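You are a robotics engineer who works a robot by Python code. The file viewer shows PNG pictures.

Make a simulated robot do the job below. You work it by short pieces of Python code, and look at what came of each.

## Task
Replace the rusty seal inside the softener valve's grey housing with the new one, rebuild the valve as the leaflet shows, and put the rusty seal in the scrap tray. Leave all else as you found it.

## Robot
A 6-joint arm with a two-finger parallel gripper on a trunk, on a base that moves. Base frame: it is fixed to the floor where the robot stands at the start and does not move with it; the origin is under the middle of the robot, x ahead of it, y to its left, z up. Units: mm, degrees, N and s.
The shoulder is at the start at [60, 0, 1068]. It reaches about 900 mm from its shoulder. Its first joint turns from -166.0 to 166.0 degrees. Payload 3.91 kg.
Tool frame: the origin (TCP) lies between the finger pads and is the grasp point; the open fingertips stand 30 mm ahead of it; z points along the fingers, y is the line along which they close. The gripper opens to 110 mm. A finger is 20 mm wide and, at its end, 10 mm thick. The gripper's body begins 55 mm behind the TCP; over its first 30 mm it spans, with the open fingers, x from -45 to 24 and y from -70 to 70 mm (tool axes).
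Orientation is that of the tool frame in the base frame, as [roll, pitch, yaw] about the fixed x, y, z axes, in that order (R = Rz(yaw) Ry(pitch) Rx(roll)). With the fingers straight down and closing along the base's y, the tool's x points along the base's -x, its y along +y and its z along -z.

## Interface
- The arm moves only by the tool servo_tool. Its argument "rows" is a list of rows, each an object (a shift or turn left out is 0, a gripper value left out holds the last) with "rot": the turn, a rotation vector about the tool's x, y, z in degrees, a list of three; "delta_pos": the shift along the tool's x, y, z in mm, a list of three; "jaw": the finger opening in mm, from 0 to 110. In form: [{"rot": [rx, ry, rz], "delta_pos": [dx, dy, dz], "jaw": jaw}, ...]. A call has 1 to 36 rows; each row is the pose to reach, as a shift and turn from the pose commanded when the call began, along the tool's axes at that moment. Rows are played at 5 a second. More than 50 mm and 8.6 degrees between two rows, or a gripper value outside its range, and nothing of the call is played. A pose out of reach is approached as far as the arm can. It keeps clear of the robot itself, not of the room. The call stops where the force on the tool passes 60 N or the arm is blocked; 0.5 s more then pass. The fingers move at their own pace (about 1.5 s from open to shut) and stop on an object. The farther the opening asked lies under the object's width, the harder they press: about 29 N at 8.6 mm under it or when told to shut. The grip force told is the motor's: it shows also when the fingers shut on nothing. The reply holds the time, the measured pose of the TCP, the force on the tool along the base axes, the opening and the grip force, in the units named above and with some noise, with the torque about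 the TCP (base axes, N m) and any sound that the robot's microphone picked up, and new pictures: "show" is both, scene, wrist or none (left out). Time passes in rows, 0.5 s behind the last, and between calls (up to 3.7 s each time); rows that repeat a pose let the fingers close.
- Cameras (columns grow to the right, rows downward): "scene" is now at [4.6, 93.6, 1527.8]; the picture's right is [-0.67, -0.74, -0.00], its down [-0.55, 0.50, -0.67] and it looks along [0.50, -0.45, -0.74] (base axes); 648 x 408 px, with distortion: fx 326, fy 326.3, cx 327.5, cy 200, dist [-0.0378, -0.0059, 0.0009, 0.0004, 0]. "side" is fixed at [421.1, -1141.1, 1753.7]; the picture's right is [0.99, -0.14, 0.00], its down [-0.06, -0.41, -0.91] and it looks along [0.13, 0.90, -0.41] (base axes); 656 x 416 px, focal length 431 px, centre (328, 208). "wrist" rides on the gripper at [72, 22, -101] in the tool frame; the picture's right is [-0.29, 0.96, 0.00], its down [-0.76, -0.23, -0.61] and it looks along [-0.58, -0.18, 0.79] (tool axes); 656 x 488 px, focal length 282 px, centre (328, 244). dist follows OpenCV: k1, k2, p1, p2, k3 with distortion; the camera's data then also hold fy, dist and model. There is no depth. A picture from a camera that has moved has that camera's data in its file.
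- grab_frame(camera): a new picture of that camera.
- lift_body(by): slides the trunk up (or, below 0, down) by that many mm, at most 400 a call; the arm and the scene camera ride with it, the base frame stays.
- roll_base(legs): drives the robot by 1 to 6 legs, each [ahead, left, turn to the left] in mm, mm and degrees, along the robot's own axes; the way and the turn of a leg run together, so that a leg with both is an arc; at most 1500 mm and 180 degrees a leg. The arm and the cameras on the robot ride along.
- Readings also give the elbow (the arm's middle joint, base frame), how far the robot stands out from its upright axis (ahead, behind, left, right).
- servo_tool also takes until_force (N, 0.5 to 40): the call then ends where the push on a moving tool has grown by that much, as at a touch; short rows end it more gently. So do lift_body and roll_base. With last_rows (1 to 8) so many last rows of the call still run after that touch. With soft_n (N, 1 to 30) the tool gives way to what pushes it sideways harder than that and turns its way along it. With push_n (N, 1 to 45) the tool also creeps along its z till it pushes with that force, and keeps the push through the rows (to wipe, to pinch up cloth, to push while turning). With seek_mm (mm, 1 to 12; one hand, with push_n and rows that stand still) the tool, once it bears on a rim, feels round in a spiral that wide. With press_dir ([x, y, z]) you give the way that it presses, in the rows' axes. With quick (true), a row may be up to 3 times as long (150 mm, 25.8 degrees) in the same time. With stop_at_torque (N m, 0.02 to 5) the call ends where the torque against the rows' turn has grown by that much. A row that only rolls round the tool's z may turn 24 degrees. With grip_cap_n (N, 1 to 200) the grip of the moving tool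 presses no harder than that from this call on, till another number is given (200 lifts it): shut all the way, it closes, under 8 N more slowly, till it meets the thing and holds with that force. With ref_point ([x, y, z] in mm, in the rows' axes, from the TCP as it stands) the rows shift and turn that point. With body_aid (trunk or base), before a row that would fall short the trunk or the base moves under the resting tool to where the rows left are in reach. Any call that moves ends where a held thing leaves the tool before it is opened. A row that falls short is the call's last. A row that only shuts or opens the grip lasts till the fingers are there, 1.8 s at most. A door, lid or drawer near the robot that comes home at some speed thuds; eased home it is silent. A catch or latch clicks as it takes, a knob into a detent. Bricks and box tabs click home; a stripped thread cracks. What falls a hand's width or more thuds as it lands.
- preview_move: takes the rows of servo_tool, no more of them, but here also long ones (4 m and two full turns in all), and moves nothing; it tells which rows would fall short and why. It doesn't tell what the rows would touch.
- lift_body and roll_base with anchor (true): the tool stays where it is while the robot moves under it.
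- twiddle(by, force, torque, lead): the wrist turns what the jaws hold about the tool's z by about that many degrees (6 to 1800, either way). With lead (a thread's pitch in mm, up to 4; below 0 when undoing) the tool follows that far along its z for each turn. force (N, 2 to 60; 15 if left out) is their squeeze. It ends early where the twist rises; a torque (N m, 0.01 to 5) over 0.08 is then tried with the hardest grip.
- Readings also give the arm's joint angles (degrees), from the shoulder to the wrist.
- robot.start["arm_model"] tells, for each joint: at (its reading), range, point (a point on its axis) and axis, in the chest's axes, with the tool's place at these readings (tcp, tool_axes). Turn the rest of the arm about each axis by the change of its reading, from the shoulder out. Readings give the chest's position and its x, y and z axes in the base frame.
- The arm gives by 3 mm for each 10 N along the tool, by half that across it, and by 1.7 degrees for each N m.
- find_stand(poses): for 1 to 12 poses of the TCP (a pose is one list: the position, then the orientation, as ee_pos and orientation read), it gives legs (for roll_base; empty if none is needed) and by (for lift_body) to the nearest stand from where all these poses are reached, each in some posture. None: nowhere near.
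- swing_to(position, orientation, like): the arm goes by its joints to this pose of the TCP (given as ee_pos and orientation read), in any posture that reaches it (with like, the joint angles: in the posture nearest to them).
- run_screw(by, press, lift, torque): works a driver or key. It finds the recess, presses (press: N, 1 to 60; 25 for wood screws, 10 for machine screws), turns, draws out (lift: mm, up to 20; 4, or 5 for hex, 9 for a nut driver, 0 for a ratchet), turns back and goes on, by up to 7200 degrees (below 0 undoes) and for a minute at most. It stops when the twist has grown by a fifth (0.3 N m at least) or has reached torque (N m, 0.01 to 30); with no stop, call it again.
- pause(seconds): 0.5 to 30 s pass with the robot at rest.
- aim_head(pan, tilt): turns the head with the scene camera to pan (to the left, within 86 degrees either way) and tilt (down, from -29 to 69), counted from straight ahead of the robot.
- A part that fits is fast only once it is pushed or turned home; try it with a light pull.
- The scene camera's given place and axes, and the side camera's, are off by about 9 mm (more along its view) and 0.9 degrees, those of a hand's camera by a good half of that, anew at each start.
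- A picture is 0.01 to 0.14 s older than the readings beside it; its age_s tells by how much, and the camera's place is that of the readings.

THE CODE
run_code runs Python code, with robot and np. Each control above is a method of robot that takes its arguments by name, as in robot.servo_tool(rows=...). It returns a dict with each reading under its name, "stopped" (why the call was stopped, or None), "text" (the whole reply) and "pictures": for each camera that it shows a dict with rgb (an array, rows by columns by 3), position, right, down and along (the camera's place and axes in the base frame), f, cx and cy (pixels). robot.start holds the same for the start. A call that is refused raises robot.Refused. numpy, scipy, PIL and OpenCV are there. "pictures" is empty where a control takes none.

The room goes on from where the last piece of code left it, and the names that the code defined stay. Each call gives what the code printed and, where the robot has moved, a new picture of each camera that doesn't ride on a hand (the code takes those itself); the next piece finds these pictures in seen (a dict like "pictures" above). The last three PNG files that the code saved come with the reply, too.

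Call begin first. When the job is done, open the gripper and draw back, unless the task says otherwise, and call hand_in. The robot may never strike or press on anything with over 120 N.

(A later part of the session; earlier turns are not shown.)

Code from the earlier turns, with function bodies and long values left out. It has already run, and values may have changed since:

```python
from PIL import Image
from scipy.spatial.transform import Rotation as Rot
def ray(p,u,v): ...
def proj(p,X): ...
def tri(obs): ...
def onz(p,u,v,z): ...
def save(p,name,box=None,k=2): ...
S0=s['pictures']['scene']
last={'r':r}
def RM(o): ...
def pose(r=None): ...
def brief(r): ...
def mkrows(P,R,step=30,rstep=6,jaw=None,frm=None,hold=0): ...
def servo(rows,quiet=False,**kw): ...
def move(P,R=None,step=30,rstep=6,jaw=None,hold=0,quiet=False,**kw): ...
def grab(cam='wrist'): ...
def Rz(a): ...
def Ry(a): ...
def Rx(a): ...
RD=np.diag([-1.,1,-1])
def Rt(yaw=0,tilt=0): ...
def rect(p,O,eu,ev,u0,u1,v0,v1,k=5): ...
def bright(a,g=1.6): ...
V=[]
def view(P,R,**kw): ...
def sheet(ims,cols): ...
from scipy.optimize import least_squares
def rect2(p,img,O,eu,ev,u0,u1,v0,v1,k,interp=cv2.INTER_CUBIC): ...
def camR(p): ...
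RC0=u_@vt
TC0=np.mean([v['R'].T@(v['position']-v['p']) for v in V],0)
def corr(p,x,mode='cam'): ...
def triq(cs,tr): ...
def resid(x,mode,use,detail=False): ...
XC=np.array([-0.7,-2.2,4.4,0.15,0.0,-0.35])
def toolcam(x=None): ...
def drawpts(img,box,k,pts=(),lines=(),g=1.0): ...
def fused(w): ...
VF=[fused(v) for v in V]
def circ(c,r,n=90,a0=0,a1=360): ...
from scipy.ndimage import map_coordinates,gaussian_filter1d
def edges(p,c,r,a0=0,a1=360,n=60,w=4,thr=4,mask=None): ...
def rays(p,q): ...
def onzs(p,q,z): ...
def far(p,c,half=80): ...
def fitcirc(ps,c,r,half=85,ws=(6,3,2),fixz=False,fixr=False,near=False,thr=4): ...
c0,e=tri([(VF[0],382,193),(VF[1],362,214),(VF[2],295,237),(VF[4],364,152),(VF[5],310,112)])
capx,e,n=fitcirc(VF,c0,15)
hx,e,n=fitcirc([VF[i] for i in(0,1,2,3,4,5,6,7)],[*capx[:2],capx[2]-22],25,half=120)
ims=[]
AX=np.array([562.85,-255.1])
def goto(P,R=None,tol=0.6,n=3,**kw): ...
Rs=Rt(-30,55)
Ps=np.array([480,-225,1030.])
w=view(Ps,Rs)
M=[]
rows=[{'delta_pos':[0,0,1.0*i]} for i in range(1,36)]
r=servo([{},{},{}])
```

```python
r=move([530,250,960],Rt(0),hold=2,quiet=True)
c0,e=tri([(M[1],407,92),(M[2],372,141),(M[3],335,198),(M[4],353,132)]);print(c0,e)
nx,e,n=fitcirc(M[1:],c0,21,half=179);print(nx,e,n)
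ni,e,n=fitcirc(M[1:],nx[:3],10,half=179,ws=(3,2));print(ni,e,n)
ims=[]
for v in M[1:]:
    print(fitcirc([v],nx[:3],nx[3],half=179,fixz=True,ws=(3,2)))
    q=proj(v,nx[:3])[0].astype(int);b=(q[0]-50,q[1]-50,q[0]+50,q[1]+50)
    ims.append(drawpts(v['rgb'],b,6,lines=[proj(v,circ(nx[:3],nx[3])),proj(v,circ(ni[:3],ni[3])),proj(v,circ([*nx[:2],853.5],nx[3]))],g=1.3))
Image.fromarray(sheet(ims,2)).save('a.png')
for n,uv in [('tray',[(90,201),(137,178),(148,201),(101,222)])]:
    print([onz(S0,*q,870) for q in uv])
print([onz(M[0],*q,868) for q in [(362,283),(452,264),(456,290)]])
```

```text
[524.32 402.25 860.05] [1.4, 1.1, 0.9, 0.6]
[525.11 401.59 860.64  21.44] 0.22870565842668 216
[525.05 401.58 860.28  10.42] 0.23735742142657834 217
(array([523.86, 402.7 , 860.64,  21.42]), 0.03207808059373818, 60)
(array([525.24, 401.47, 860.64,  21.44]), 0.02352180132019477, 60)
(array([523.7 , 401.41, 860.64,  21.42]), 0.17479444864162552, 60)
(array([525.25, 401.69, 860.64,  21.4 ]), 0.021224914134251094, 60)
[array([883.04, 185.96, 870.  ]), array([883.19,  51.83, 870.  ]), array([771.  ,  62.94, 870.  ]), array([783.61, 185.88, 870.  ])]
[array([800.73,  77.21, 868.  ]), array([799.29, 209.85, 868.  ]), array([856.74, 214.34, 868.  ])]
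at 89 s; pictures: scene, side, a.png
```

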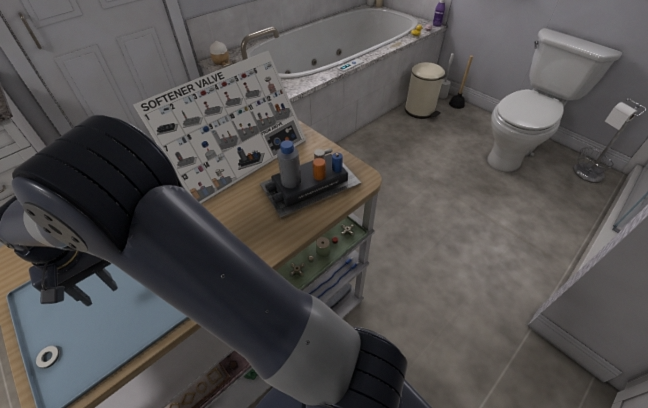

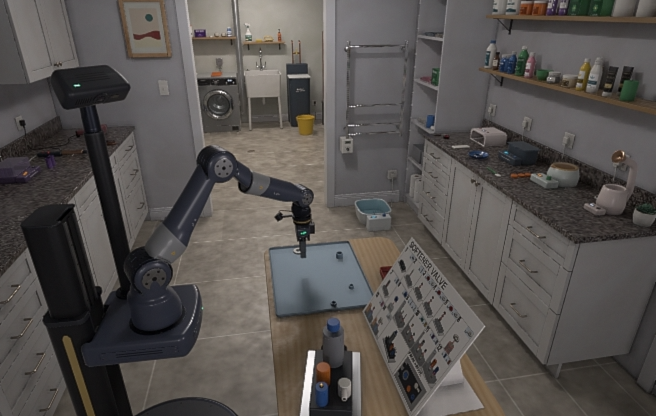

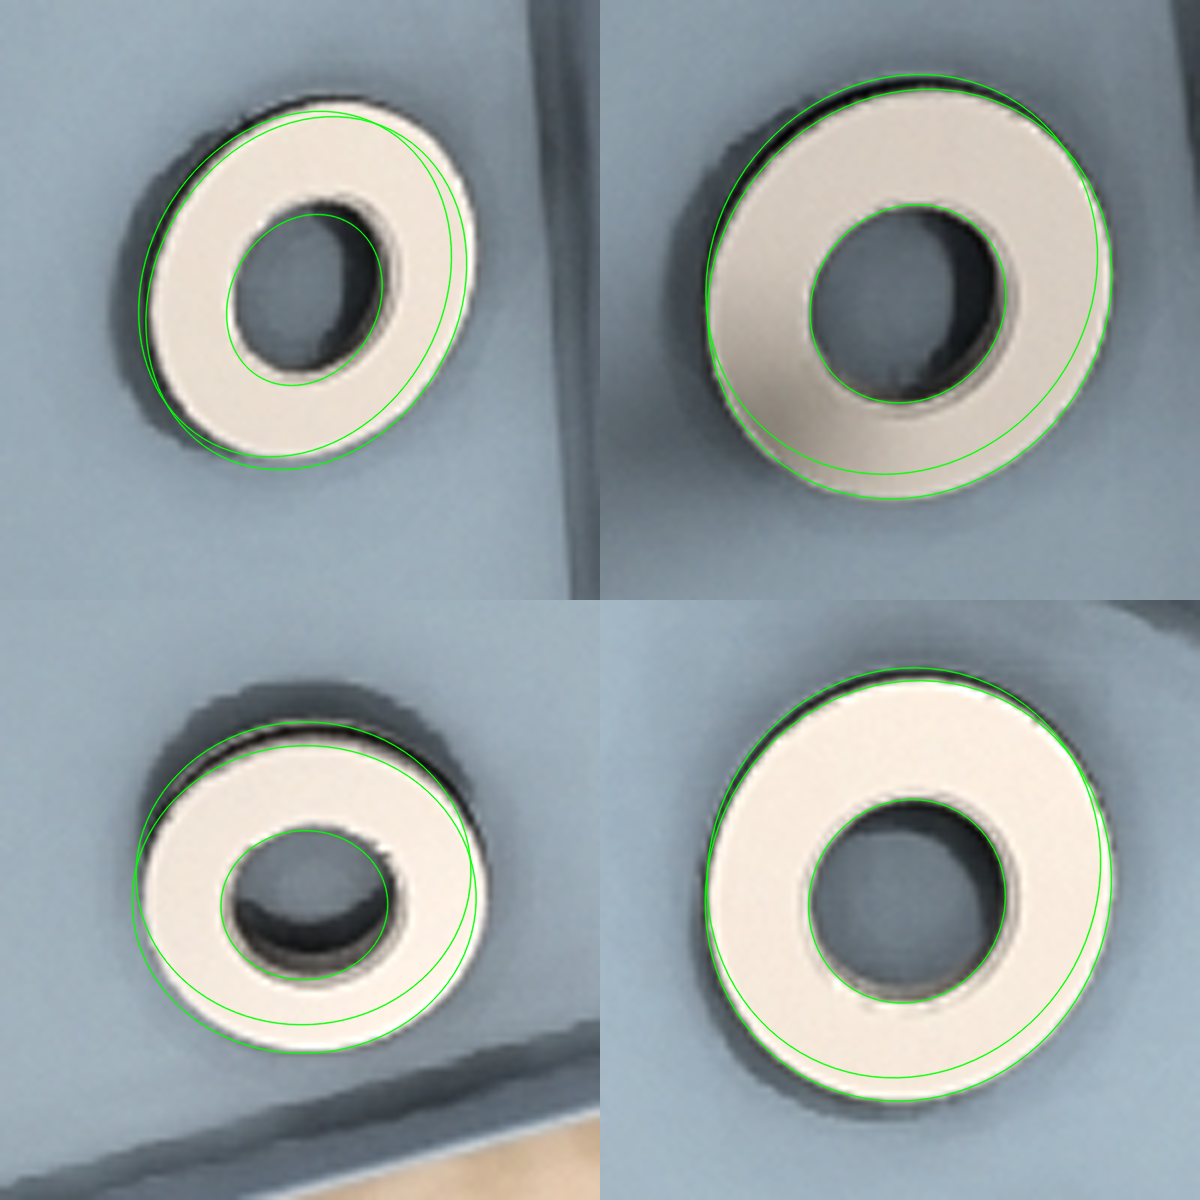

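```python
NEW=np.array([524.9,401.6]);ZM=853.5
def look():
    r=servo([{},{}],quiet=True,show='wrist')
    w=dict(r['pictures']['wrist']);w['p'],w['R']=pose(r);f=fused(w);f['F']=mf(r);f['r']=r
    return f
def mf(r):
    return np.array(r.get('mean force',r['wrist_force']),float)
def rel(d,rot=(0,0,0),n=1,hold=2,jaw=None,quiet=True,**kw):
    R=pose()[1];d=R.T@np.array(d,float);rv=R.T@np.array(rot,float)
    rows=[{'delta_pos':[float(x) for x in d*i/n],'rot':[float(x) for x in rv*i/n]} for i in list(range(1,n+1))+[n]*hold]
    if jaw is not None:
        for q in rows:q['jaw']=float(jaw)
    return servo(rows,quiet=quiet,**kw)
def rerr(R,Rm): return Rot.from_matrix(R@Rm.T).as_rotvec(degrees=True)
r=move([530,100,1100],Rt(0),hold=2,quiet=True,jaw=60)
r=move([*AX,1100],Rt(0),hold=4,quiet=True)
f=look();print(f['tp'],rerr(RD,f['tR']))
rel(np.array([*AX,1068])-f['tp'],rerr(RD,f['tR']),n=3,hold=3)
for d in [(0,0,0),(.5,0,0),(.5,0,0),(-.5,0,0),(-.5,0,0),(0,.5,0),(0,.5,0),(0,-.5,0),(0,-.5,0)]:
    rel(d);f=look()
    x,e,n=fitcirc([f],capx[:3],capx[3],fixz=True,ws=(4,2))
    print(d,f['r']['ee_pos'],f['tp'],'cap',x,'rel',x[:2]-f['tp'][:2],rerr(RD,f['tR']))
save(f,'a.png')
```

```text
[ 564.37 -256.29 1100.17] [ 0.24  0.11 -0.13]
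(0, 0, 0) [561.0, -255.2, 1068.4] [ 560.68 -254.59 1068.24] cap [ 562.47 -255.05 1025.22   16.38] rel [ 1.8  -0.46] [ 0.17  0.06 -0.07]
(0.5, 0, 0) [561.2, -254.7, 1068.7] [ 560.83 -254.09 1068.54] cap [ 562.49 -255.03 1025.22   16.33] rel [ 1.66 -0.94] [ 0.17  0.06 -0.07]
(0.5, 0, 0) [561.2, -254.7, 1068.7] [ 560.83 -254.09 1068.54] cap [ 562.51 -255.04 1025.22   16.34] rel [ 1.68 -0.95] [ 0.17  0.06 -0.07]
(-0.5, 0, 0) [561.1, -252.9, 1069.2] [ 561.29 -253.55 1068.65] cap [ 563.34 -254.25 1025.22   16.32] rel [ 2.05 -0.7 ] [ 0.22  0.09 -0.09]
(-0.5, 0, 0) [561.1, -252.9, 1069.2] [ 561.29 -253.55 1068.65] cap [ 563.32 -254.25 1025.22   16.35] rel [ 2.03 -0.7 ] [ 0.22  0.09 -0.09]
(0, 0.5, 0) [560.9, -253.2, 1068.1] [ 560.44 -253.   1069.15] cap [ 563.16 -254.93 1025.22   16.37] rel [ 2.72 -1.93] [ 0.24  0.09 -0.12]
(0, 0.5, 0) [560.0, -250.9, 1068.7] [ 559.92 -251.24 1069.47] cap [ 563.19 -254.22 1025.22   16.39] rel [ 3.28 -2.98] [ 0.2   0.12 -0.18]
(0, -0.5, 0) [560.3, -252.5, 1069.4] [ 560.74 -252.71 1068.86] cap [ 563.79 -254.82 1025.22   16.4 ] rel [ 3.05 -2.11] [ 0.17  0.12 -0.09]
(0, -0.5, 0) [560.1, -254.2, 1070.0] [ 560.22 -253.9  1069.59] cap [ 562.83 -255.01 1025.22   16.25] rel [ 2.61 -1.1 ] [ 0.21  0.13 -0.16]
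at 108 s; pictures: scene, side, a.png
```

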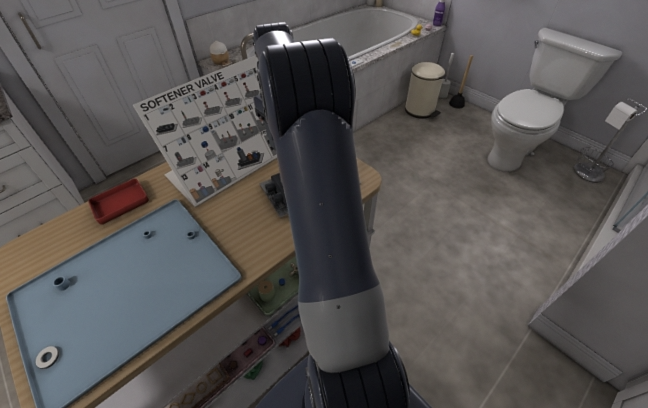

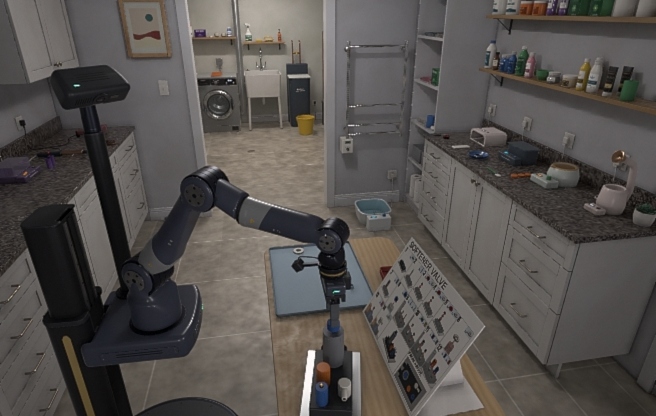

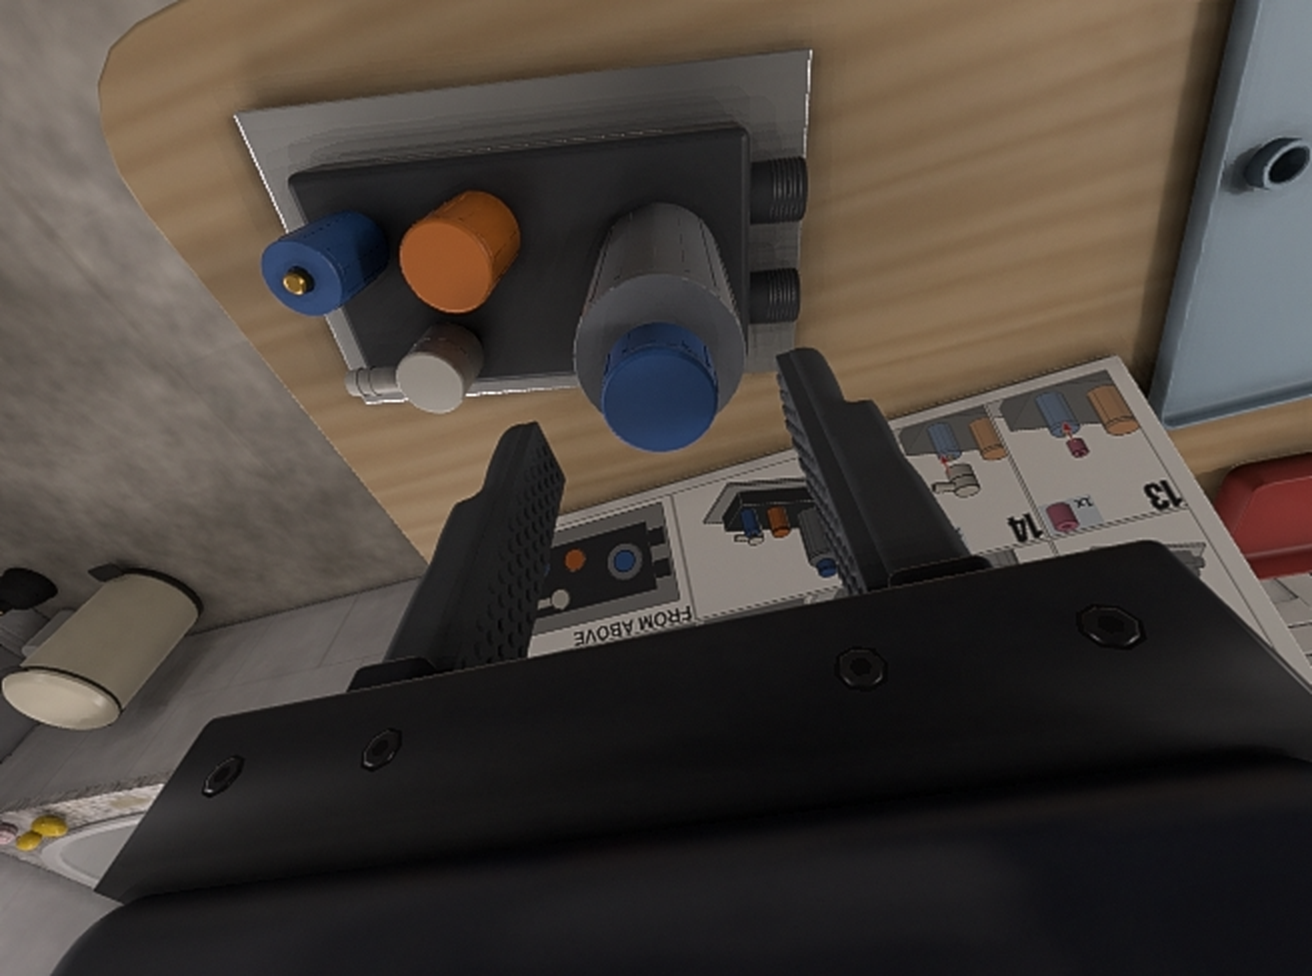

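```python
def fine(P,R=RD,tol=0.6,n=6,meas=None,ztol=0.8,verbose=True):
    P=np.array(P,float)
    for i in range(n+1):
        f=look();e=P-f['tp']
        if meas is not None: e[:2]=meas(f)
        er=rerr(R,f['tR'])
        if (np.linalg.norm(e[:2])<tol and abs(e[2])<ztol and np.linalg.norm(er[:2])<0.35) or i==n: break
        m=max(1,int(np.ceil(np.linalg.norm(e)/6)))
        g=1.0 if np.linalg.norm(e)>3 else 0.75
        r=rel(e*g,er*(0.7 if np.linalg.norm(er)>0.25 else 0),n=m,hold=2)
        if r['stopped']: break
    if verbose: print('fine',i,'tp',f['tp'],'err',e,'rot',er,'F',f['F'])
    return f
def tocirc(c,r,half=85,ws=(5,3,2),off=(0,0)):
    def m(f):
        x,e,n=fitcirc([f],c,r,fixz=True,ws=ws,half=half)
        m.x=x
        return x[:2]-f['tp'][:2]-off
    return m
r=rel([2,-1,-20],n=4,jaw=52)
mm=tocirc(capx[:3],capx[3],half=75)
f=fine([*AX,1038],meas=mm);print(mm.x)
CAPG0=f
r=servo([{'jaw':0}]*3,grip_cap_n=200)
f=look();CAPG1=f;print(f['tp'],f['F'],f['r']['opening'],f['r']['grip_force'])
Image.fromarray(sheet([drawpts(q['rgb'],(250,140,450,340),4,lines=[proj(q,circ(mm.x[:3],mm.x[3]))],g=1.5) for q in(CAPG0,CAPG1)],2)).save('a.png')
```

```text
fine 6 tp [ 562.92 -254.08 1037.71] err [-0.01  0.19  0.29] rot [ 0.2  -0.05 -0.11] F [-0.35 -0.06  0.08]
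[ 562.92 -253.9  1025.22   16.18]
t 118.4 pos [561.7, -255.3, 1038.5] ori [179.8, 0.3, -179.8] F [1.0, -0.3, -0.5] T [-0.04, 0.03, -0.02] open 32.0 grip 28.7 stop None
    ['mean force: [-0.2, -0.16, 0.04]', "joints allow a turn about the tool's z of: [200.0, -140.0]"]
[ 562.47 -255.07 1037.77] [-0.02 -0.5  -0.26] 32.0 29.4
at 119 s; pictures: scene, side, a.png
```

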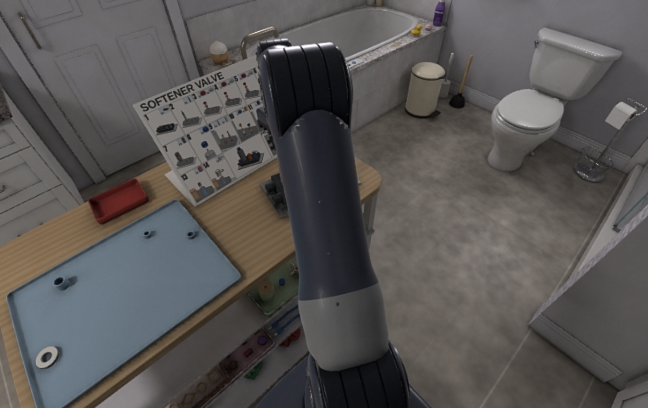

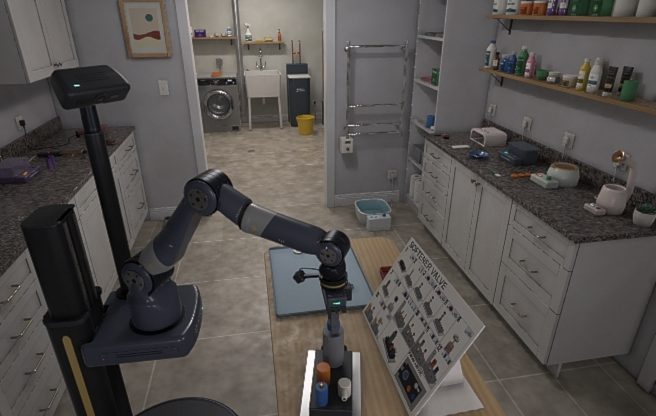

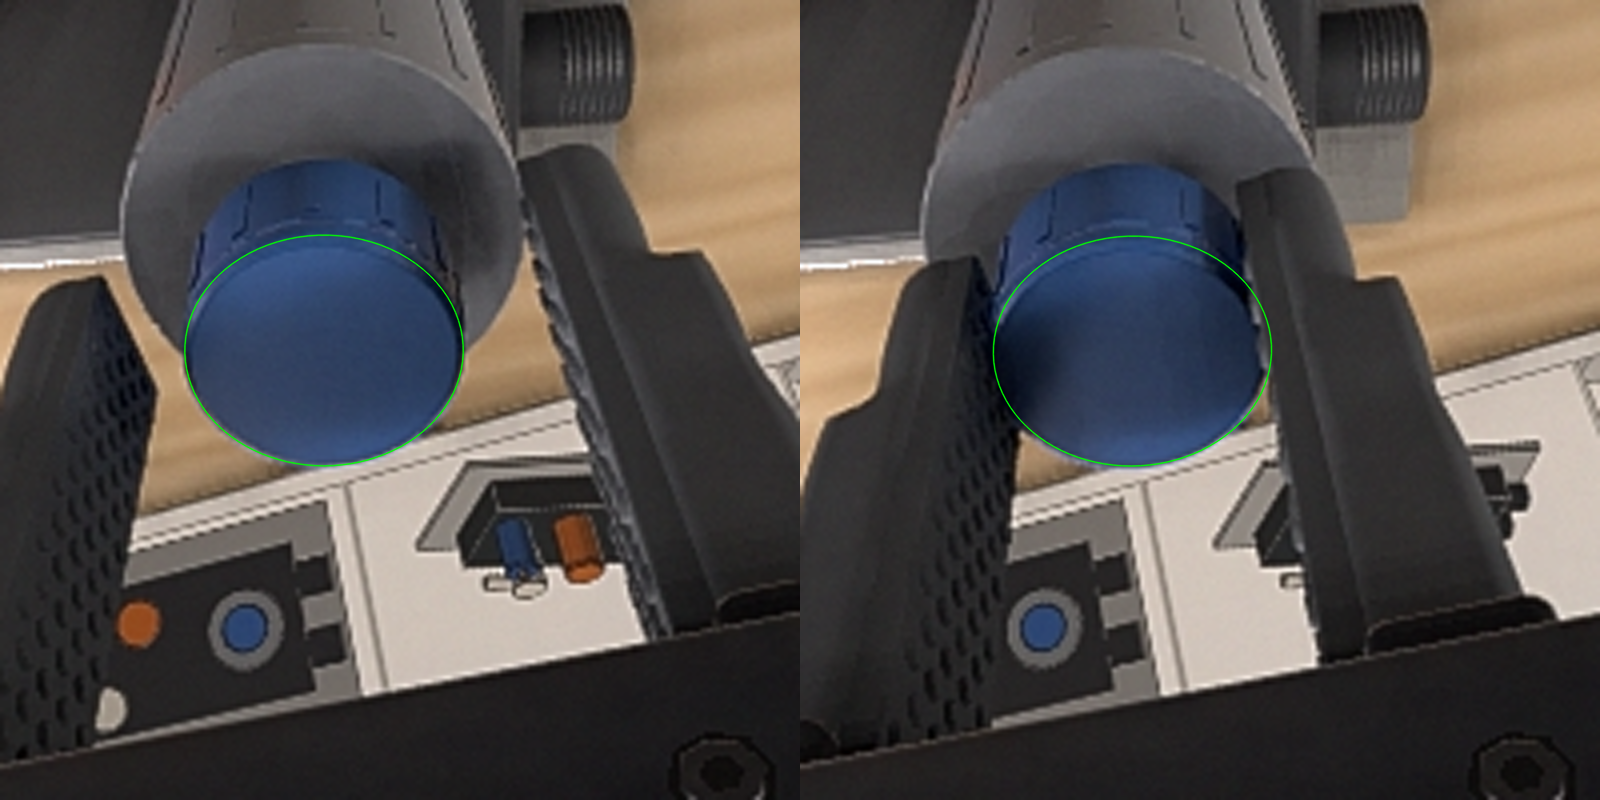

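```python
LOG=[]
for d in (2,3,4,6):
    r=rel([0,0,d],n=int(d),hold=0,until_force=15)
    f=look();LOG.append(f);print(f['tp'],f['F'],f['r']['opening'],f['r']['wrist_torque'],[l for l in r['text'].split('\n') if 'sound' in l or 'heard' in l])
    if r['stopped']: break
Image.fromarray(sheet([drawpts(q['rgb'],(230,100,450,320),3,g=1.5) for q in LOG],2)).save('a.png')
```

```text
[ 563.09 -254.96 1039.25] [-1.27 -0.07 -0.38] 32.0 [-0.01, 0.08, -0.03] []
[ 562.6  -256.01 1042.28] [-0.45 -0.19 -0.11] 32.0 [-0.02, 0.02, -0.03] ['heard: pop']
[ 563.25 -254.9  1047.15] [-0.22  0.07 -0.37] 32.0 [0.0, 0.0, 0.0] []
[ 563.46 -254.83 1052.9 ] [ 0.1  -0.11 -0.07] 32.0 [0.0, -0.01, -0.01] []
at 125 s; pictures: scene, side, a.png
```

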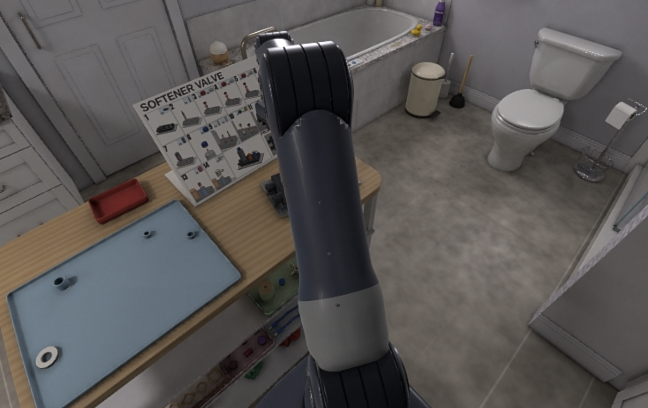

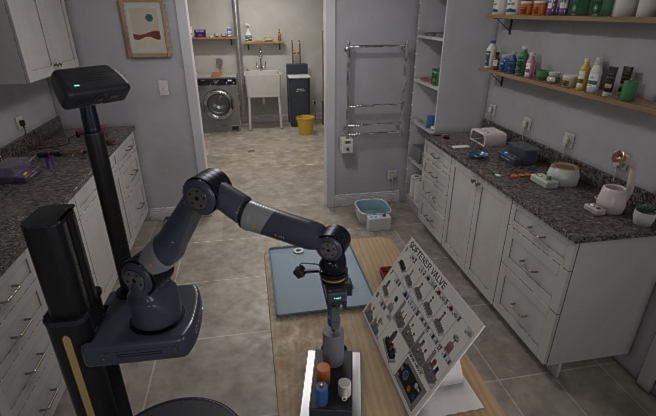

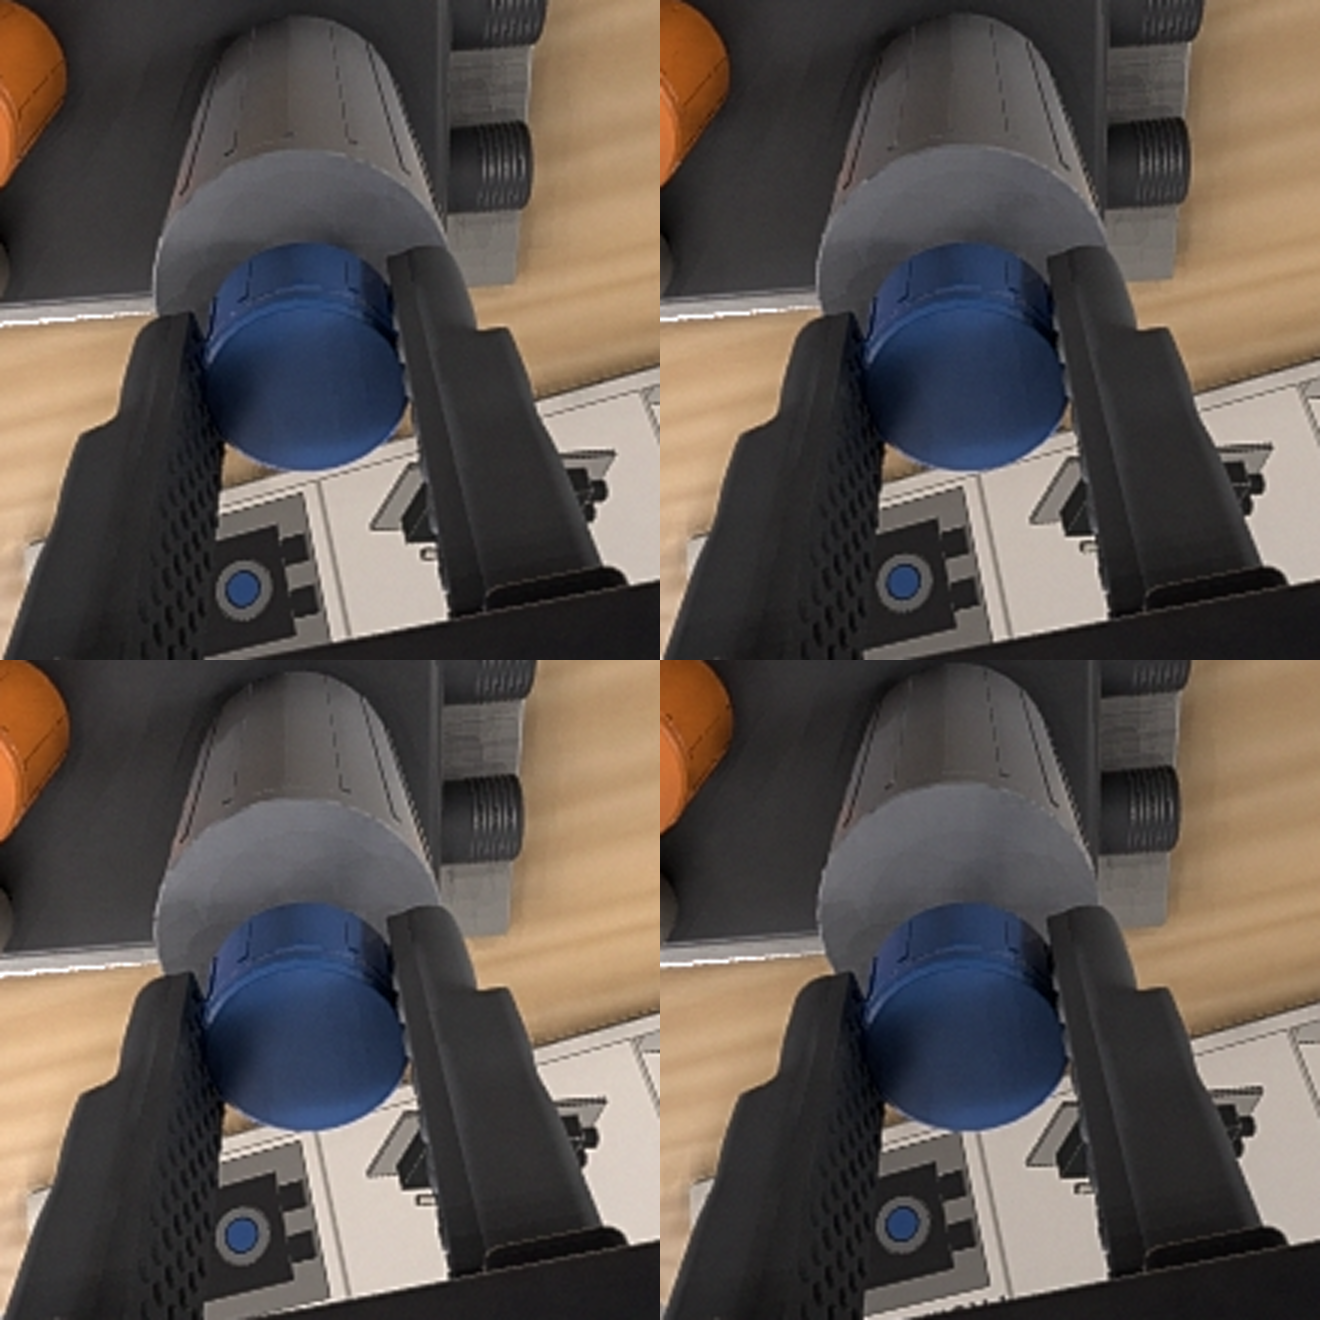

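```python
def heard(r): return [l for l in r['text'].split('\n') if 'heard' in l]
def servo(rows,quiet=False,**kw):
    r=robot.servo_tool(rows=rows,**kw); last['r']=r
    if not quiet or r['stopped']: brief(r)
    elif heard(r) or 'reach' in r['text']: print(r['time'],heard(r),[l for l in r['text'].split('\n') if 'reach' in l])
    return r
LOG=[]
for d in (12,20):
    r=rel([0,0,d],n=int(d/2),hold=0,until_force=8)
    f=look();LOG.append(f);print(f['tp'],f['F'],f['r']['opening'])
    if r['stopped']: break
Image.fromarray(sheet([drawpts(q['rgb'],(230,80,450,300),3,g=1.5) for q in LOG],2)).save('a.png')
save(grab('side'),'b.png',(290,250,380,380),8)
```

```text
[ 562.98 -254.63 1064.71] [-0.25  0.3  -0.4 ] 32.0
[ 564.1  -254.81 1085.48] [ 0.07 -0.2  -0.05] 32.0
at 130 s; pictures: scene, side, a.png, b.png
```

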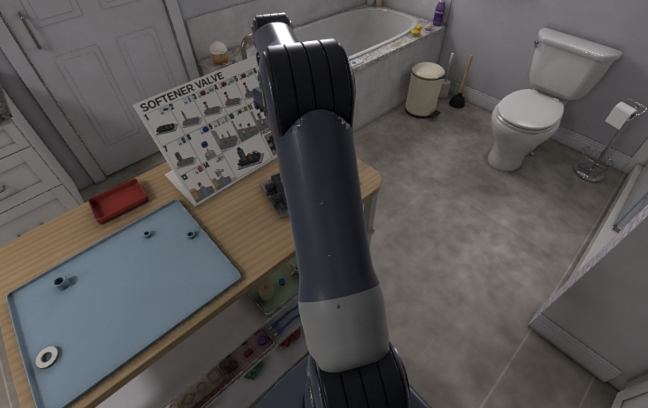

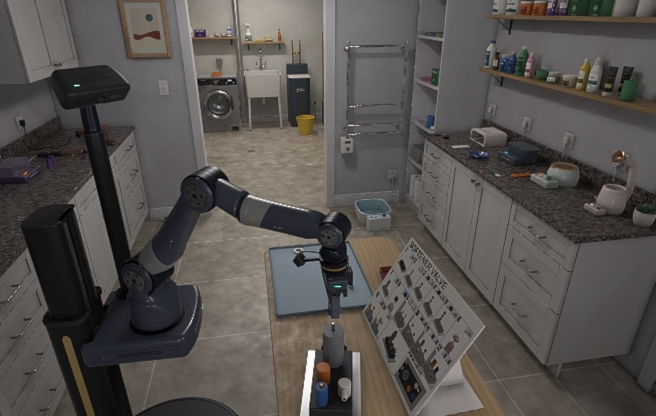

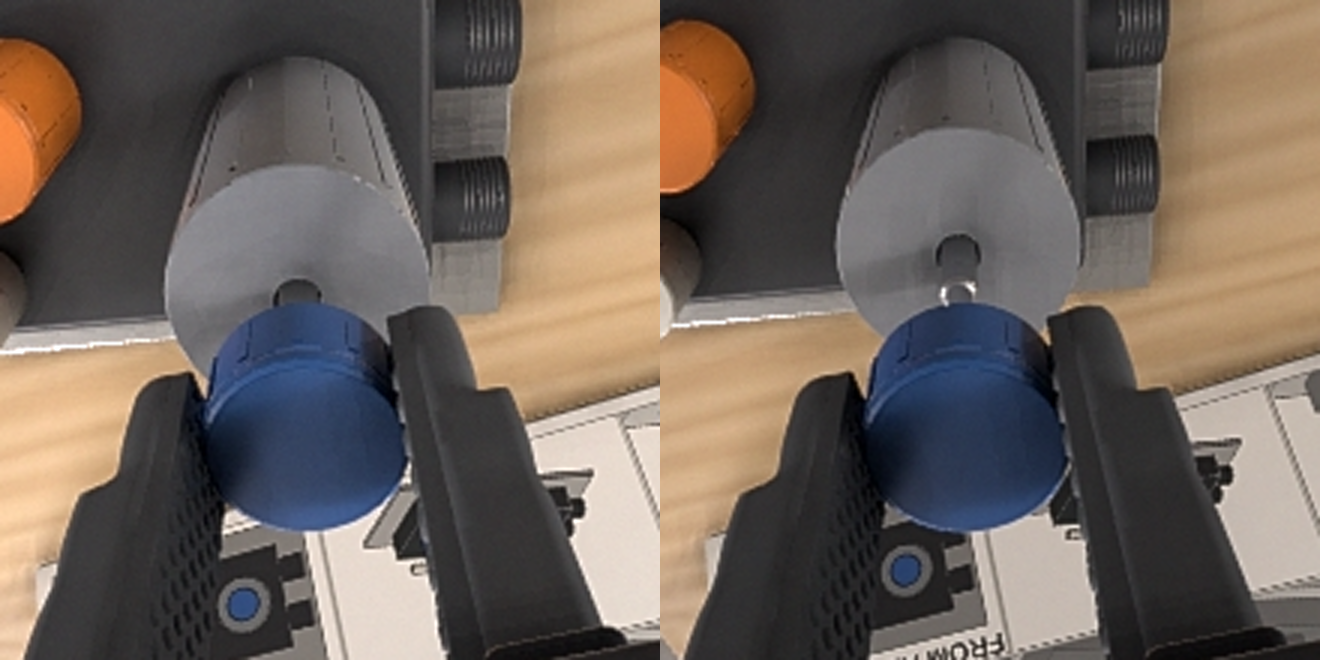

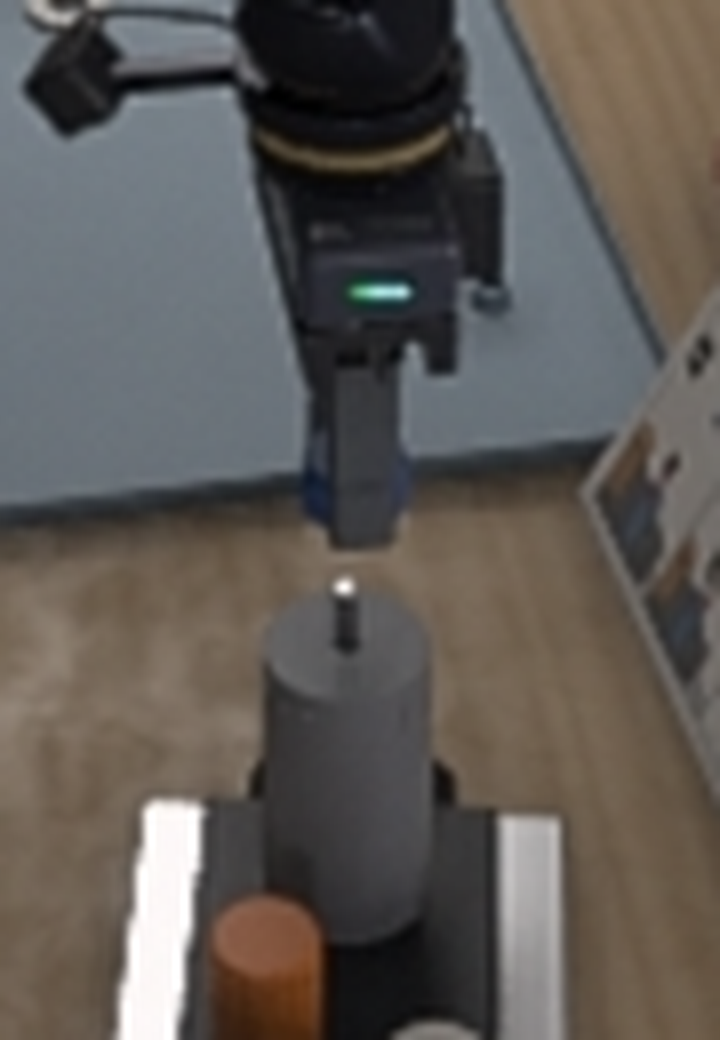

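```python
print('mat',[onz(M[0],*q,860) for q in [(312,266),(180,0),(655,184)]],[onz(M[1],*q,860) for q in [(468,271),(457,0),(0,65),(130,0)]])
print('holders',[onz(M[0],*q,865) for q in [(292,177),(377,213)]])
PARK={}
def setdown(name,xy,zc,open_to,uf=2.5,R=RD):
    # zc: expected TCP height at touch
    f=fine([*xy,zc+8],R,tol=2,ztol=2,n=2)
    rows=[{'delta_pos':[0,0,1.0*i]} for i in range(1,16)]
    r=servo(rows,until_force=uf,quiet=True)
    f=look();print('down',f['tp'],f['F'])
    PARK[name]=dict(tp=f['tp'].copy(),R=f['tR'].copy(),held=f)
    if not r['stopped']: print('NO TOUCH');return f
    servo([{'jaw':open_to}]*2,quiet=True)
    g=look();PARK[name]['open']=g
    return g
r=move([560,-100,1090],RD,quiet=True)
r=move([605,110,1000],RD,quiet=True,hold=2)
r=move([605,110,910],RD,quiet=True,hold=3)
g=setdown('cap',[605,110],ZM+33,52)
Image.fromarray(sheet([drawpts(q['rgb'],(230,100,450,320),3,g=1.2) for q in (PARK['cap']['held'],g)],2)).save('a.png')
```

```text
mat [array([753.02,  12.27, 860.  ]), array([435.9 ,   0.28, 860.  ]), array([743.48, 449.08, 860.  ])] [array([743.3 , 452.04, 860.  ]), array([476.14, 443.13, 860.  ]), array([415.49, 103.03, 860.  ]), array([412.08, 226.31, 860.  ])]
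holders [array([610.1 ,  35.48, 865.  ]), array([686.36, 121.8 , 865.  ])]
fine 1 tp [605.86 109.52 894.81] err [-0.86  0.48 -0.31] rot [-0.11  0.11 -0.28] F [-0.3   0.09 -0.29]
t 140.8 pos [606.2, 109.9, 886.6] ori [179.9, 0.1, -179.7] F [0.1, 0.0, 0.6] T [0.01, 0.02, 0.01] open 32.0 grip 29.2 stop stopped in row 11: the force on the tool changed by as much as was asked; the commanded pose now lies on the row's line, as far along as the tool got
    ["joints allow a turn about the tool's z of: [160.0, -180.0]", "stopped in row 11: the force on the tool changed by as much as was asked; the commanded pose now lies on the row's line, as far along as the tool got"]
down [605.96 110.77 886.22] [ 0.02 -0.2  -0.34]
at 143 s; pictures: scene, side, a.png
```

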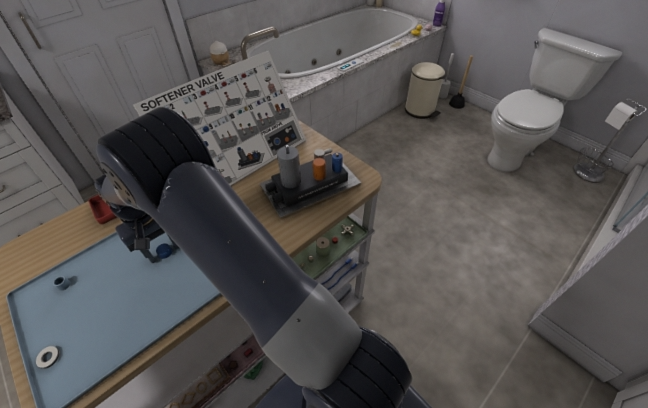

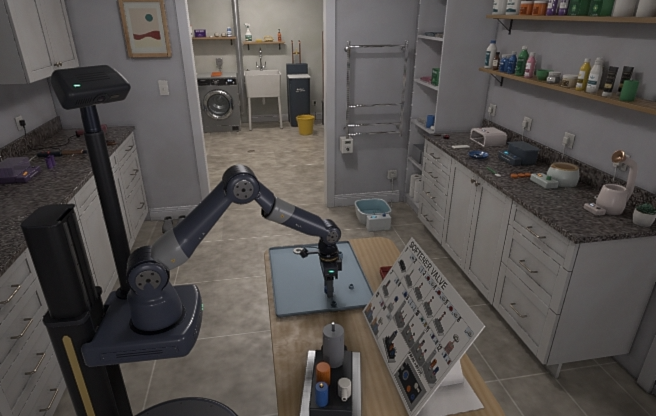

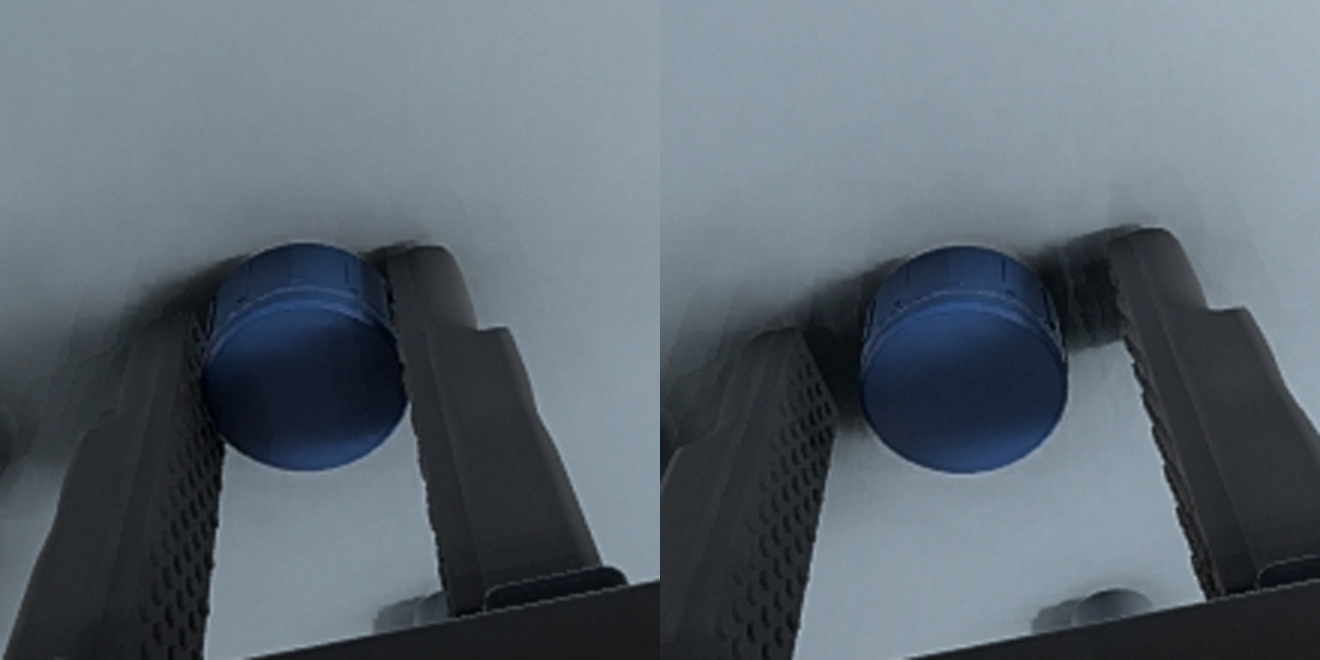

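```python
r=rel([0,0,60],n=4,hold=0)
r=move([570,-50,1090],RD,quiet=True,jaw=80)
HV=[]
for P,R in [([*AX,1075],Rt(70)),([*AX,1075],Rt(-70)),([*AX,1075],RD)]:
    move(P,R,quiet=True,hold=3);HV.append(look())
hx,e,n=fitcirc(HV,[*AX,998],27.5,half=120,ws=(3,2));print(hx,e,n)
rodx,e,n=fitcirc(HV,[*AX,1020],4,half=100,ws=(4,2));print(rodx,e,n)
mm=tocirc(hx[:3],hx[3],half=75)
f=fine([*AX,1040],meas=mm);print(mm.x);HV.append(f)
Image.fromarray(sheet([drawpts(q['rgb'],(260,120,400,260),5,lines=[proj(q,circ(hx[:3],hx[3])),proj(q,circ(rodx[:3],rodx[3]))],g=1.3) for q in HV],2)).save('a.png')
```

```text
[ 563.24 -255.21  996.44   27.78] 0.2895602126608914 177
[ 563.29 -256.15 1019.69    3.58] 0.32623664774233196 165
fine 5 tp [ 563.25 -254.76 1039.38] err [-0.21 -0.44  0.62] rot [ 0.15 -0.04  0.07] F [ 0.13 -0.1  -0.2 ]
[ 563.04 -255.21  996.44   27.44]
at 168 s; pictures: scene, side, a.png
```

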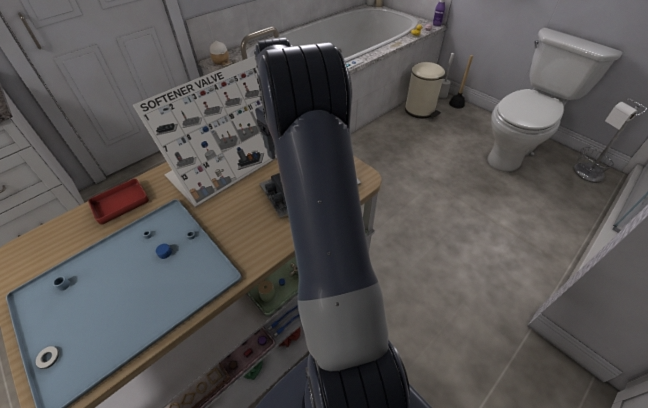

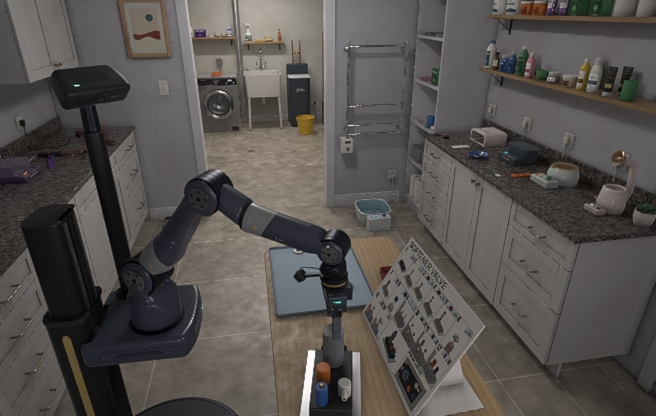

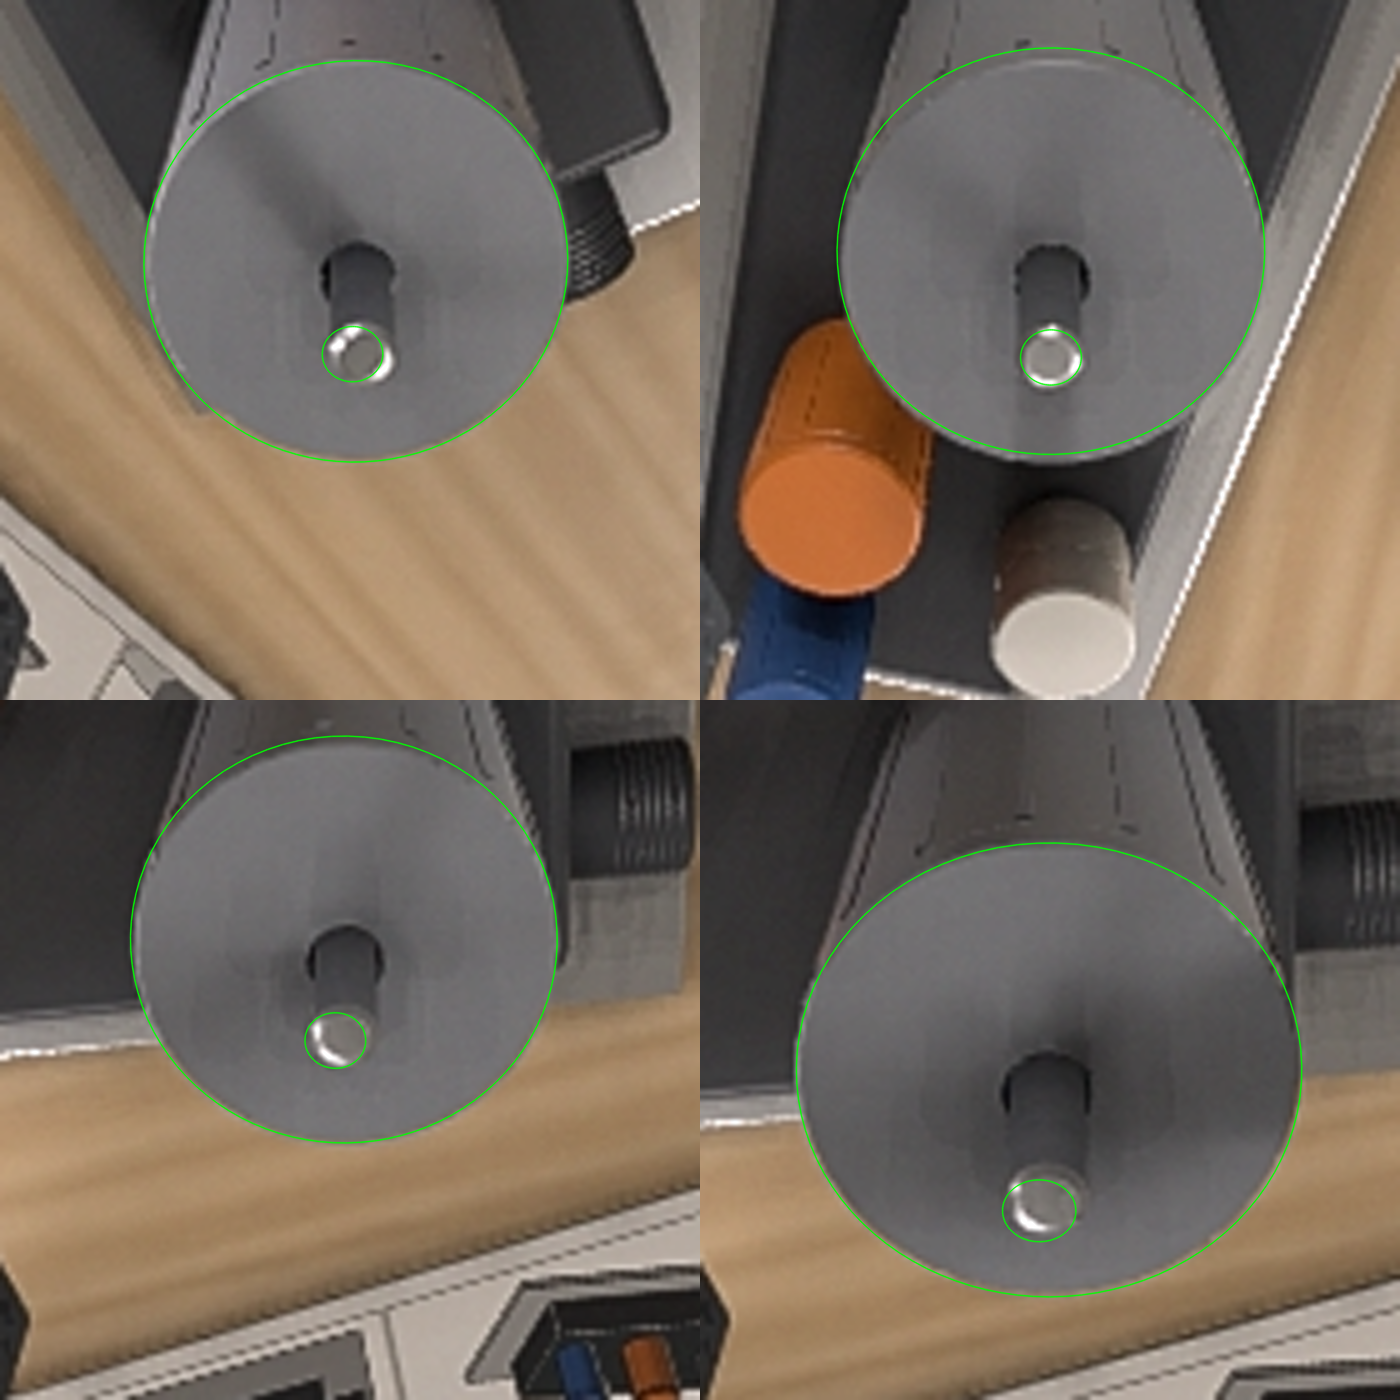

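```python
r=rel([0,0,-42],n=7,hold=2,until_force=5)
mm=tocirc([*AX,997],27.5,half=60,ws=(4,2))
f=fine([*AX,997],meas=mm);print(mm.x);HG0=f
r=servo([{'jaw':0}]*3,quiet=True)
f=look();HG1=f;print(f['tp'],f['F'],f['r']['opening'],f['r']['grip_force'],f['r']['wrist_torque'])
LOG=[HG0,HG1]
for d in (3,5):
    r=rel([0,0,d],n=int(d),hold=0,until_force=18)
    f=look();LOG.append(f);print(f['tp'],f['F'],f['r']['opening'],f['r']['wrist_torque'])
    if r['stopped']: break
Image.fromarray(sheet([drawpts(q['rgb'],(210,90,450,320),3,lines=[proj(q,circ(mm.x[:3],mm.x[3]))] if i==0 else [],g=1.3) for i,q in enumerate(LOG)],2)).save('a.png')
```

```text
fine 2 tp [ 564.97 -255.18  997.45] err [ 0.01  0.26 -0.45] rot [0.12 0.03 0.06] F [ 0.07 -0.19 -0.09]
[ 564.98 -254.92  997.     27.58]
[ 564.82 -255.73  997.28] [-1.33 -1.34  0.15] 53.8 29.4 [-0.05, -0.02, -0.02]
[ 564.44 -255.49  997.29] [-1.46 -1.31 -7.97] 53.8 [-0.02, -0.1, -0.02]
[ 564.63 -255.72  997.57] [ -1.59  -0.92 -23.56] 53.8 [0.0, -0.09, -0.09]
at 178 s; pictures: scene, side, a.png
```

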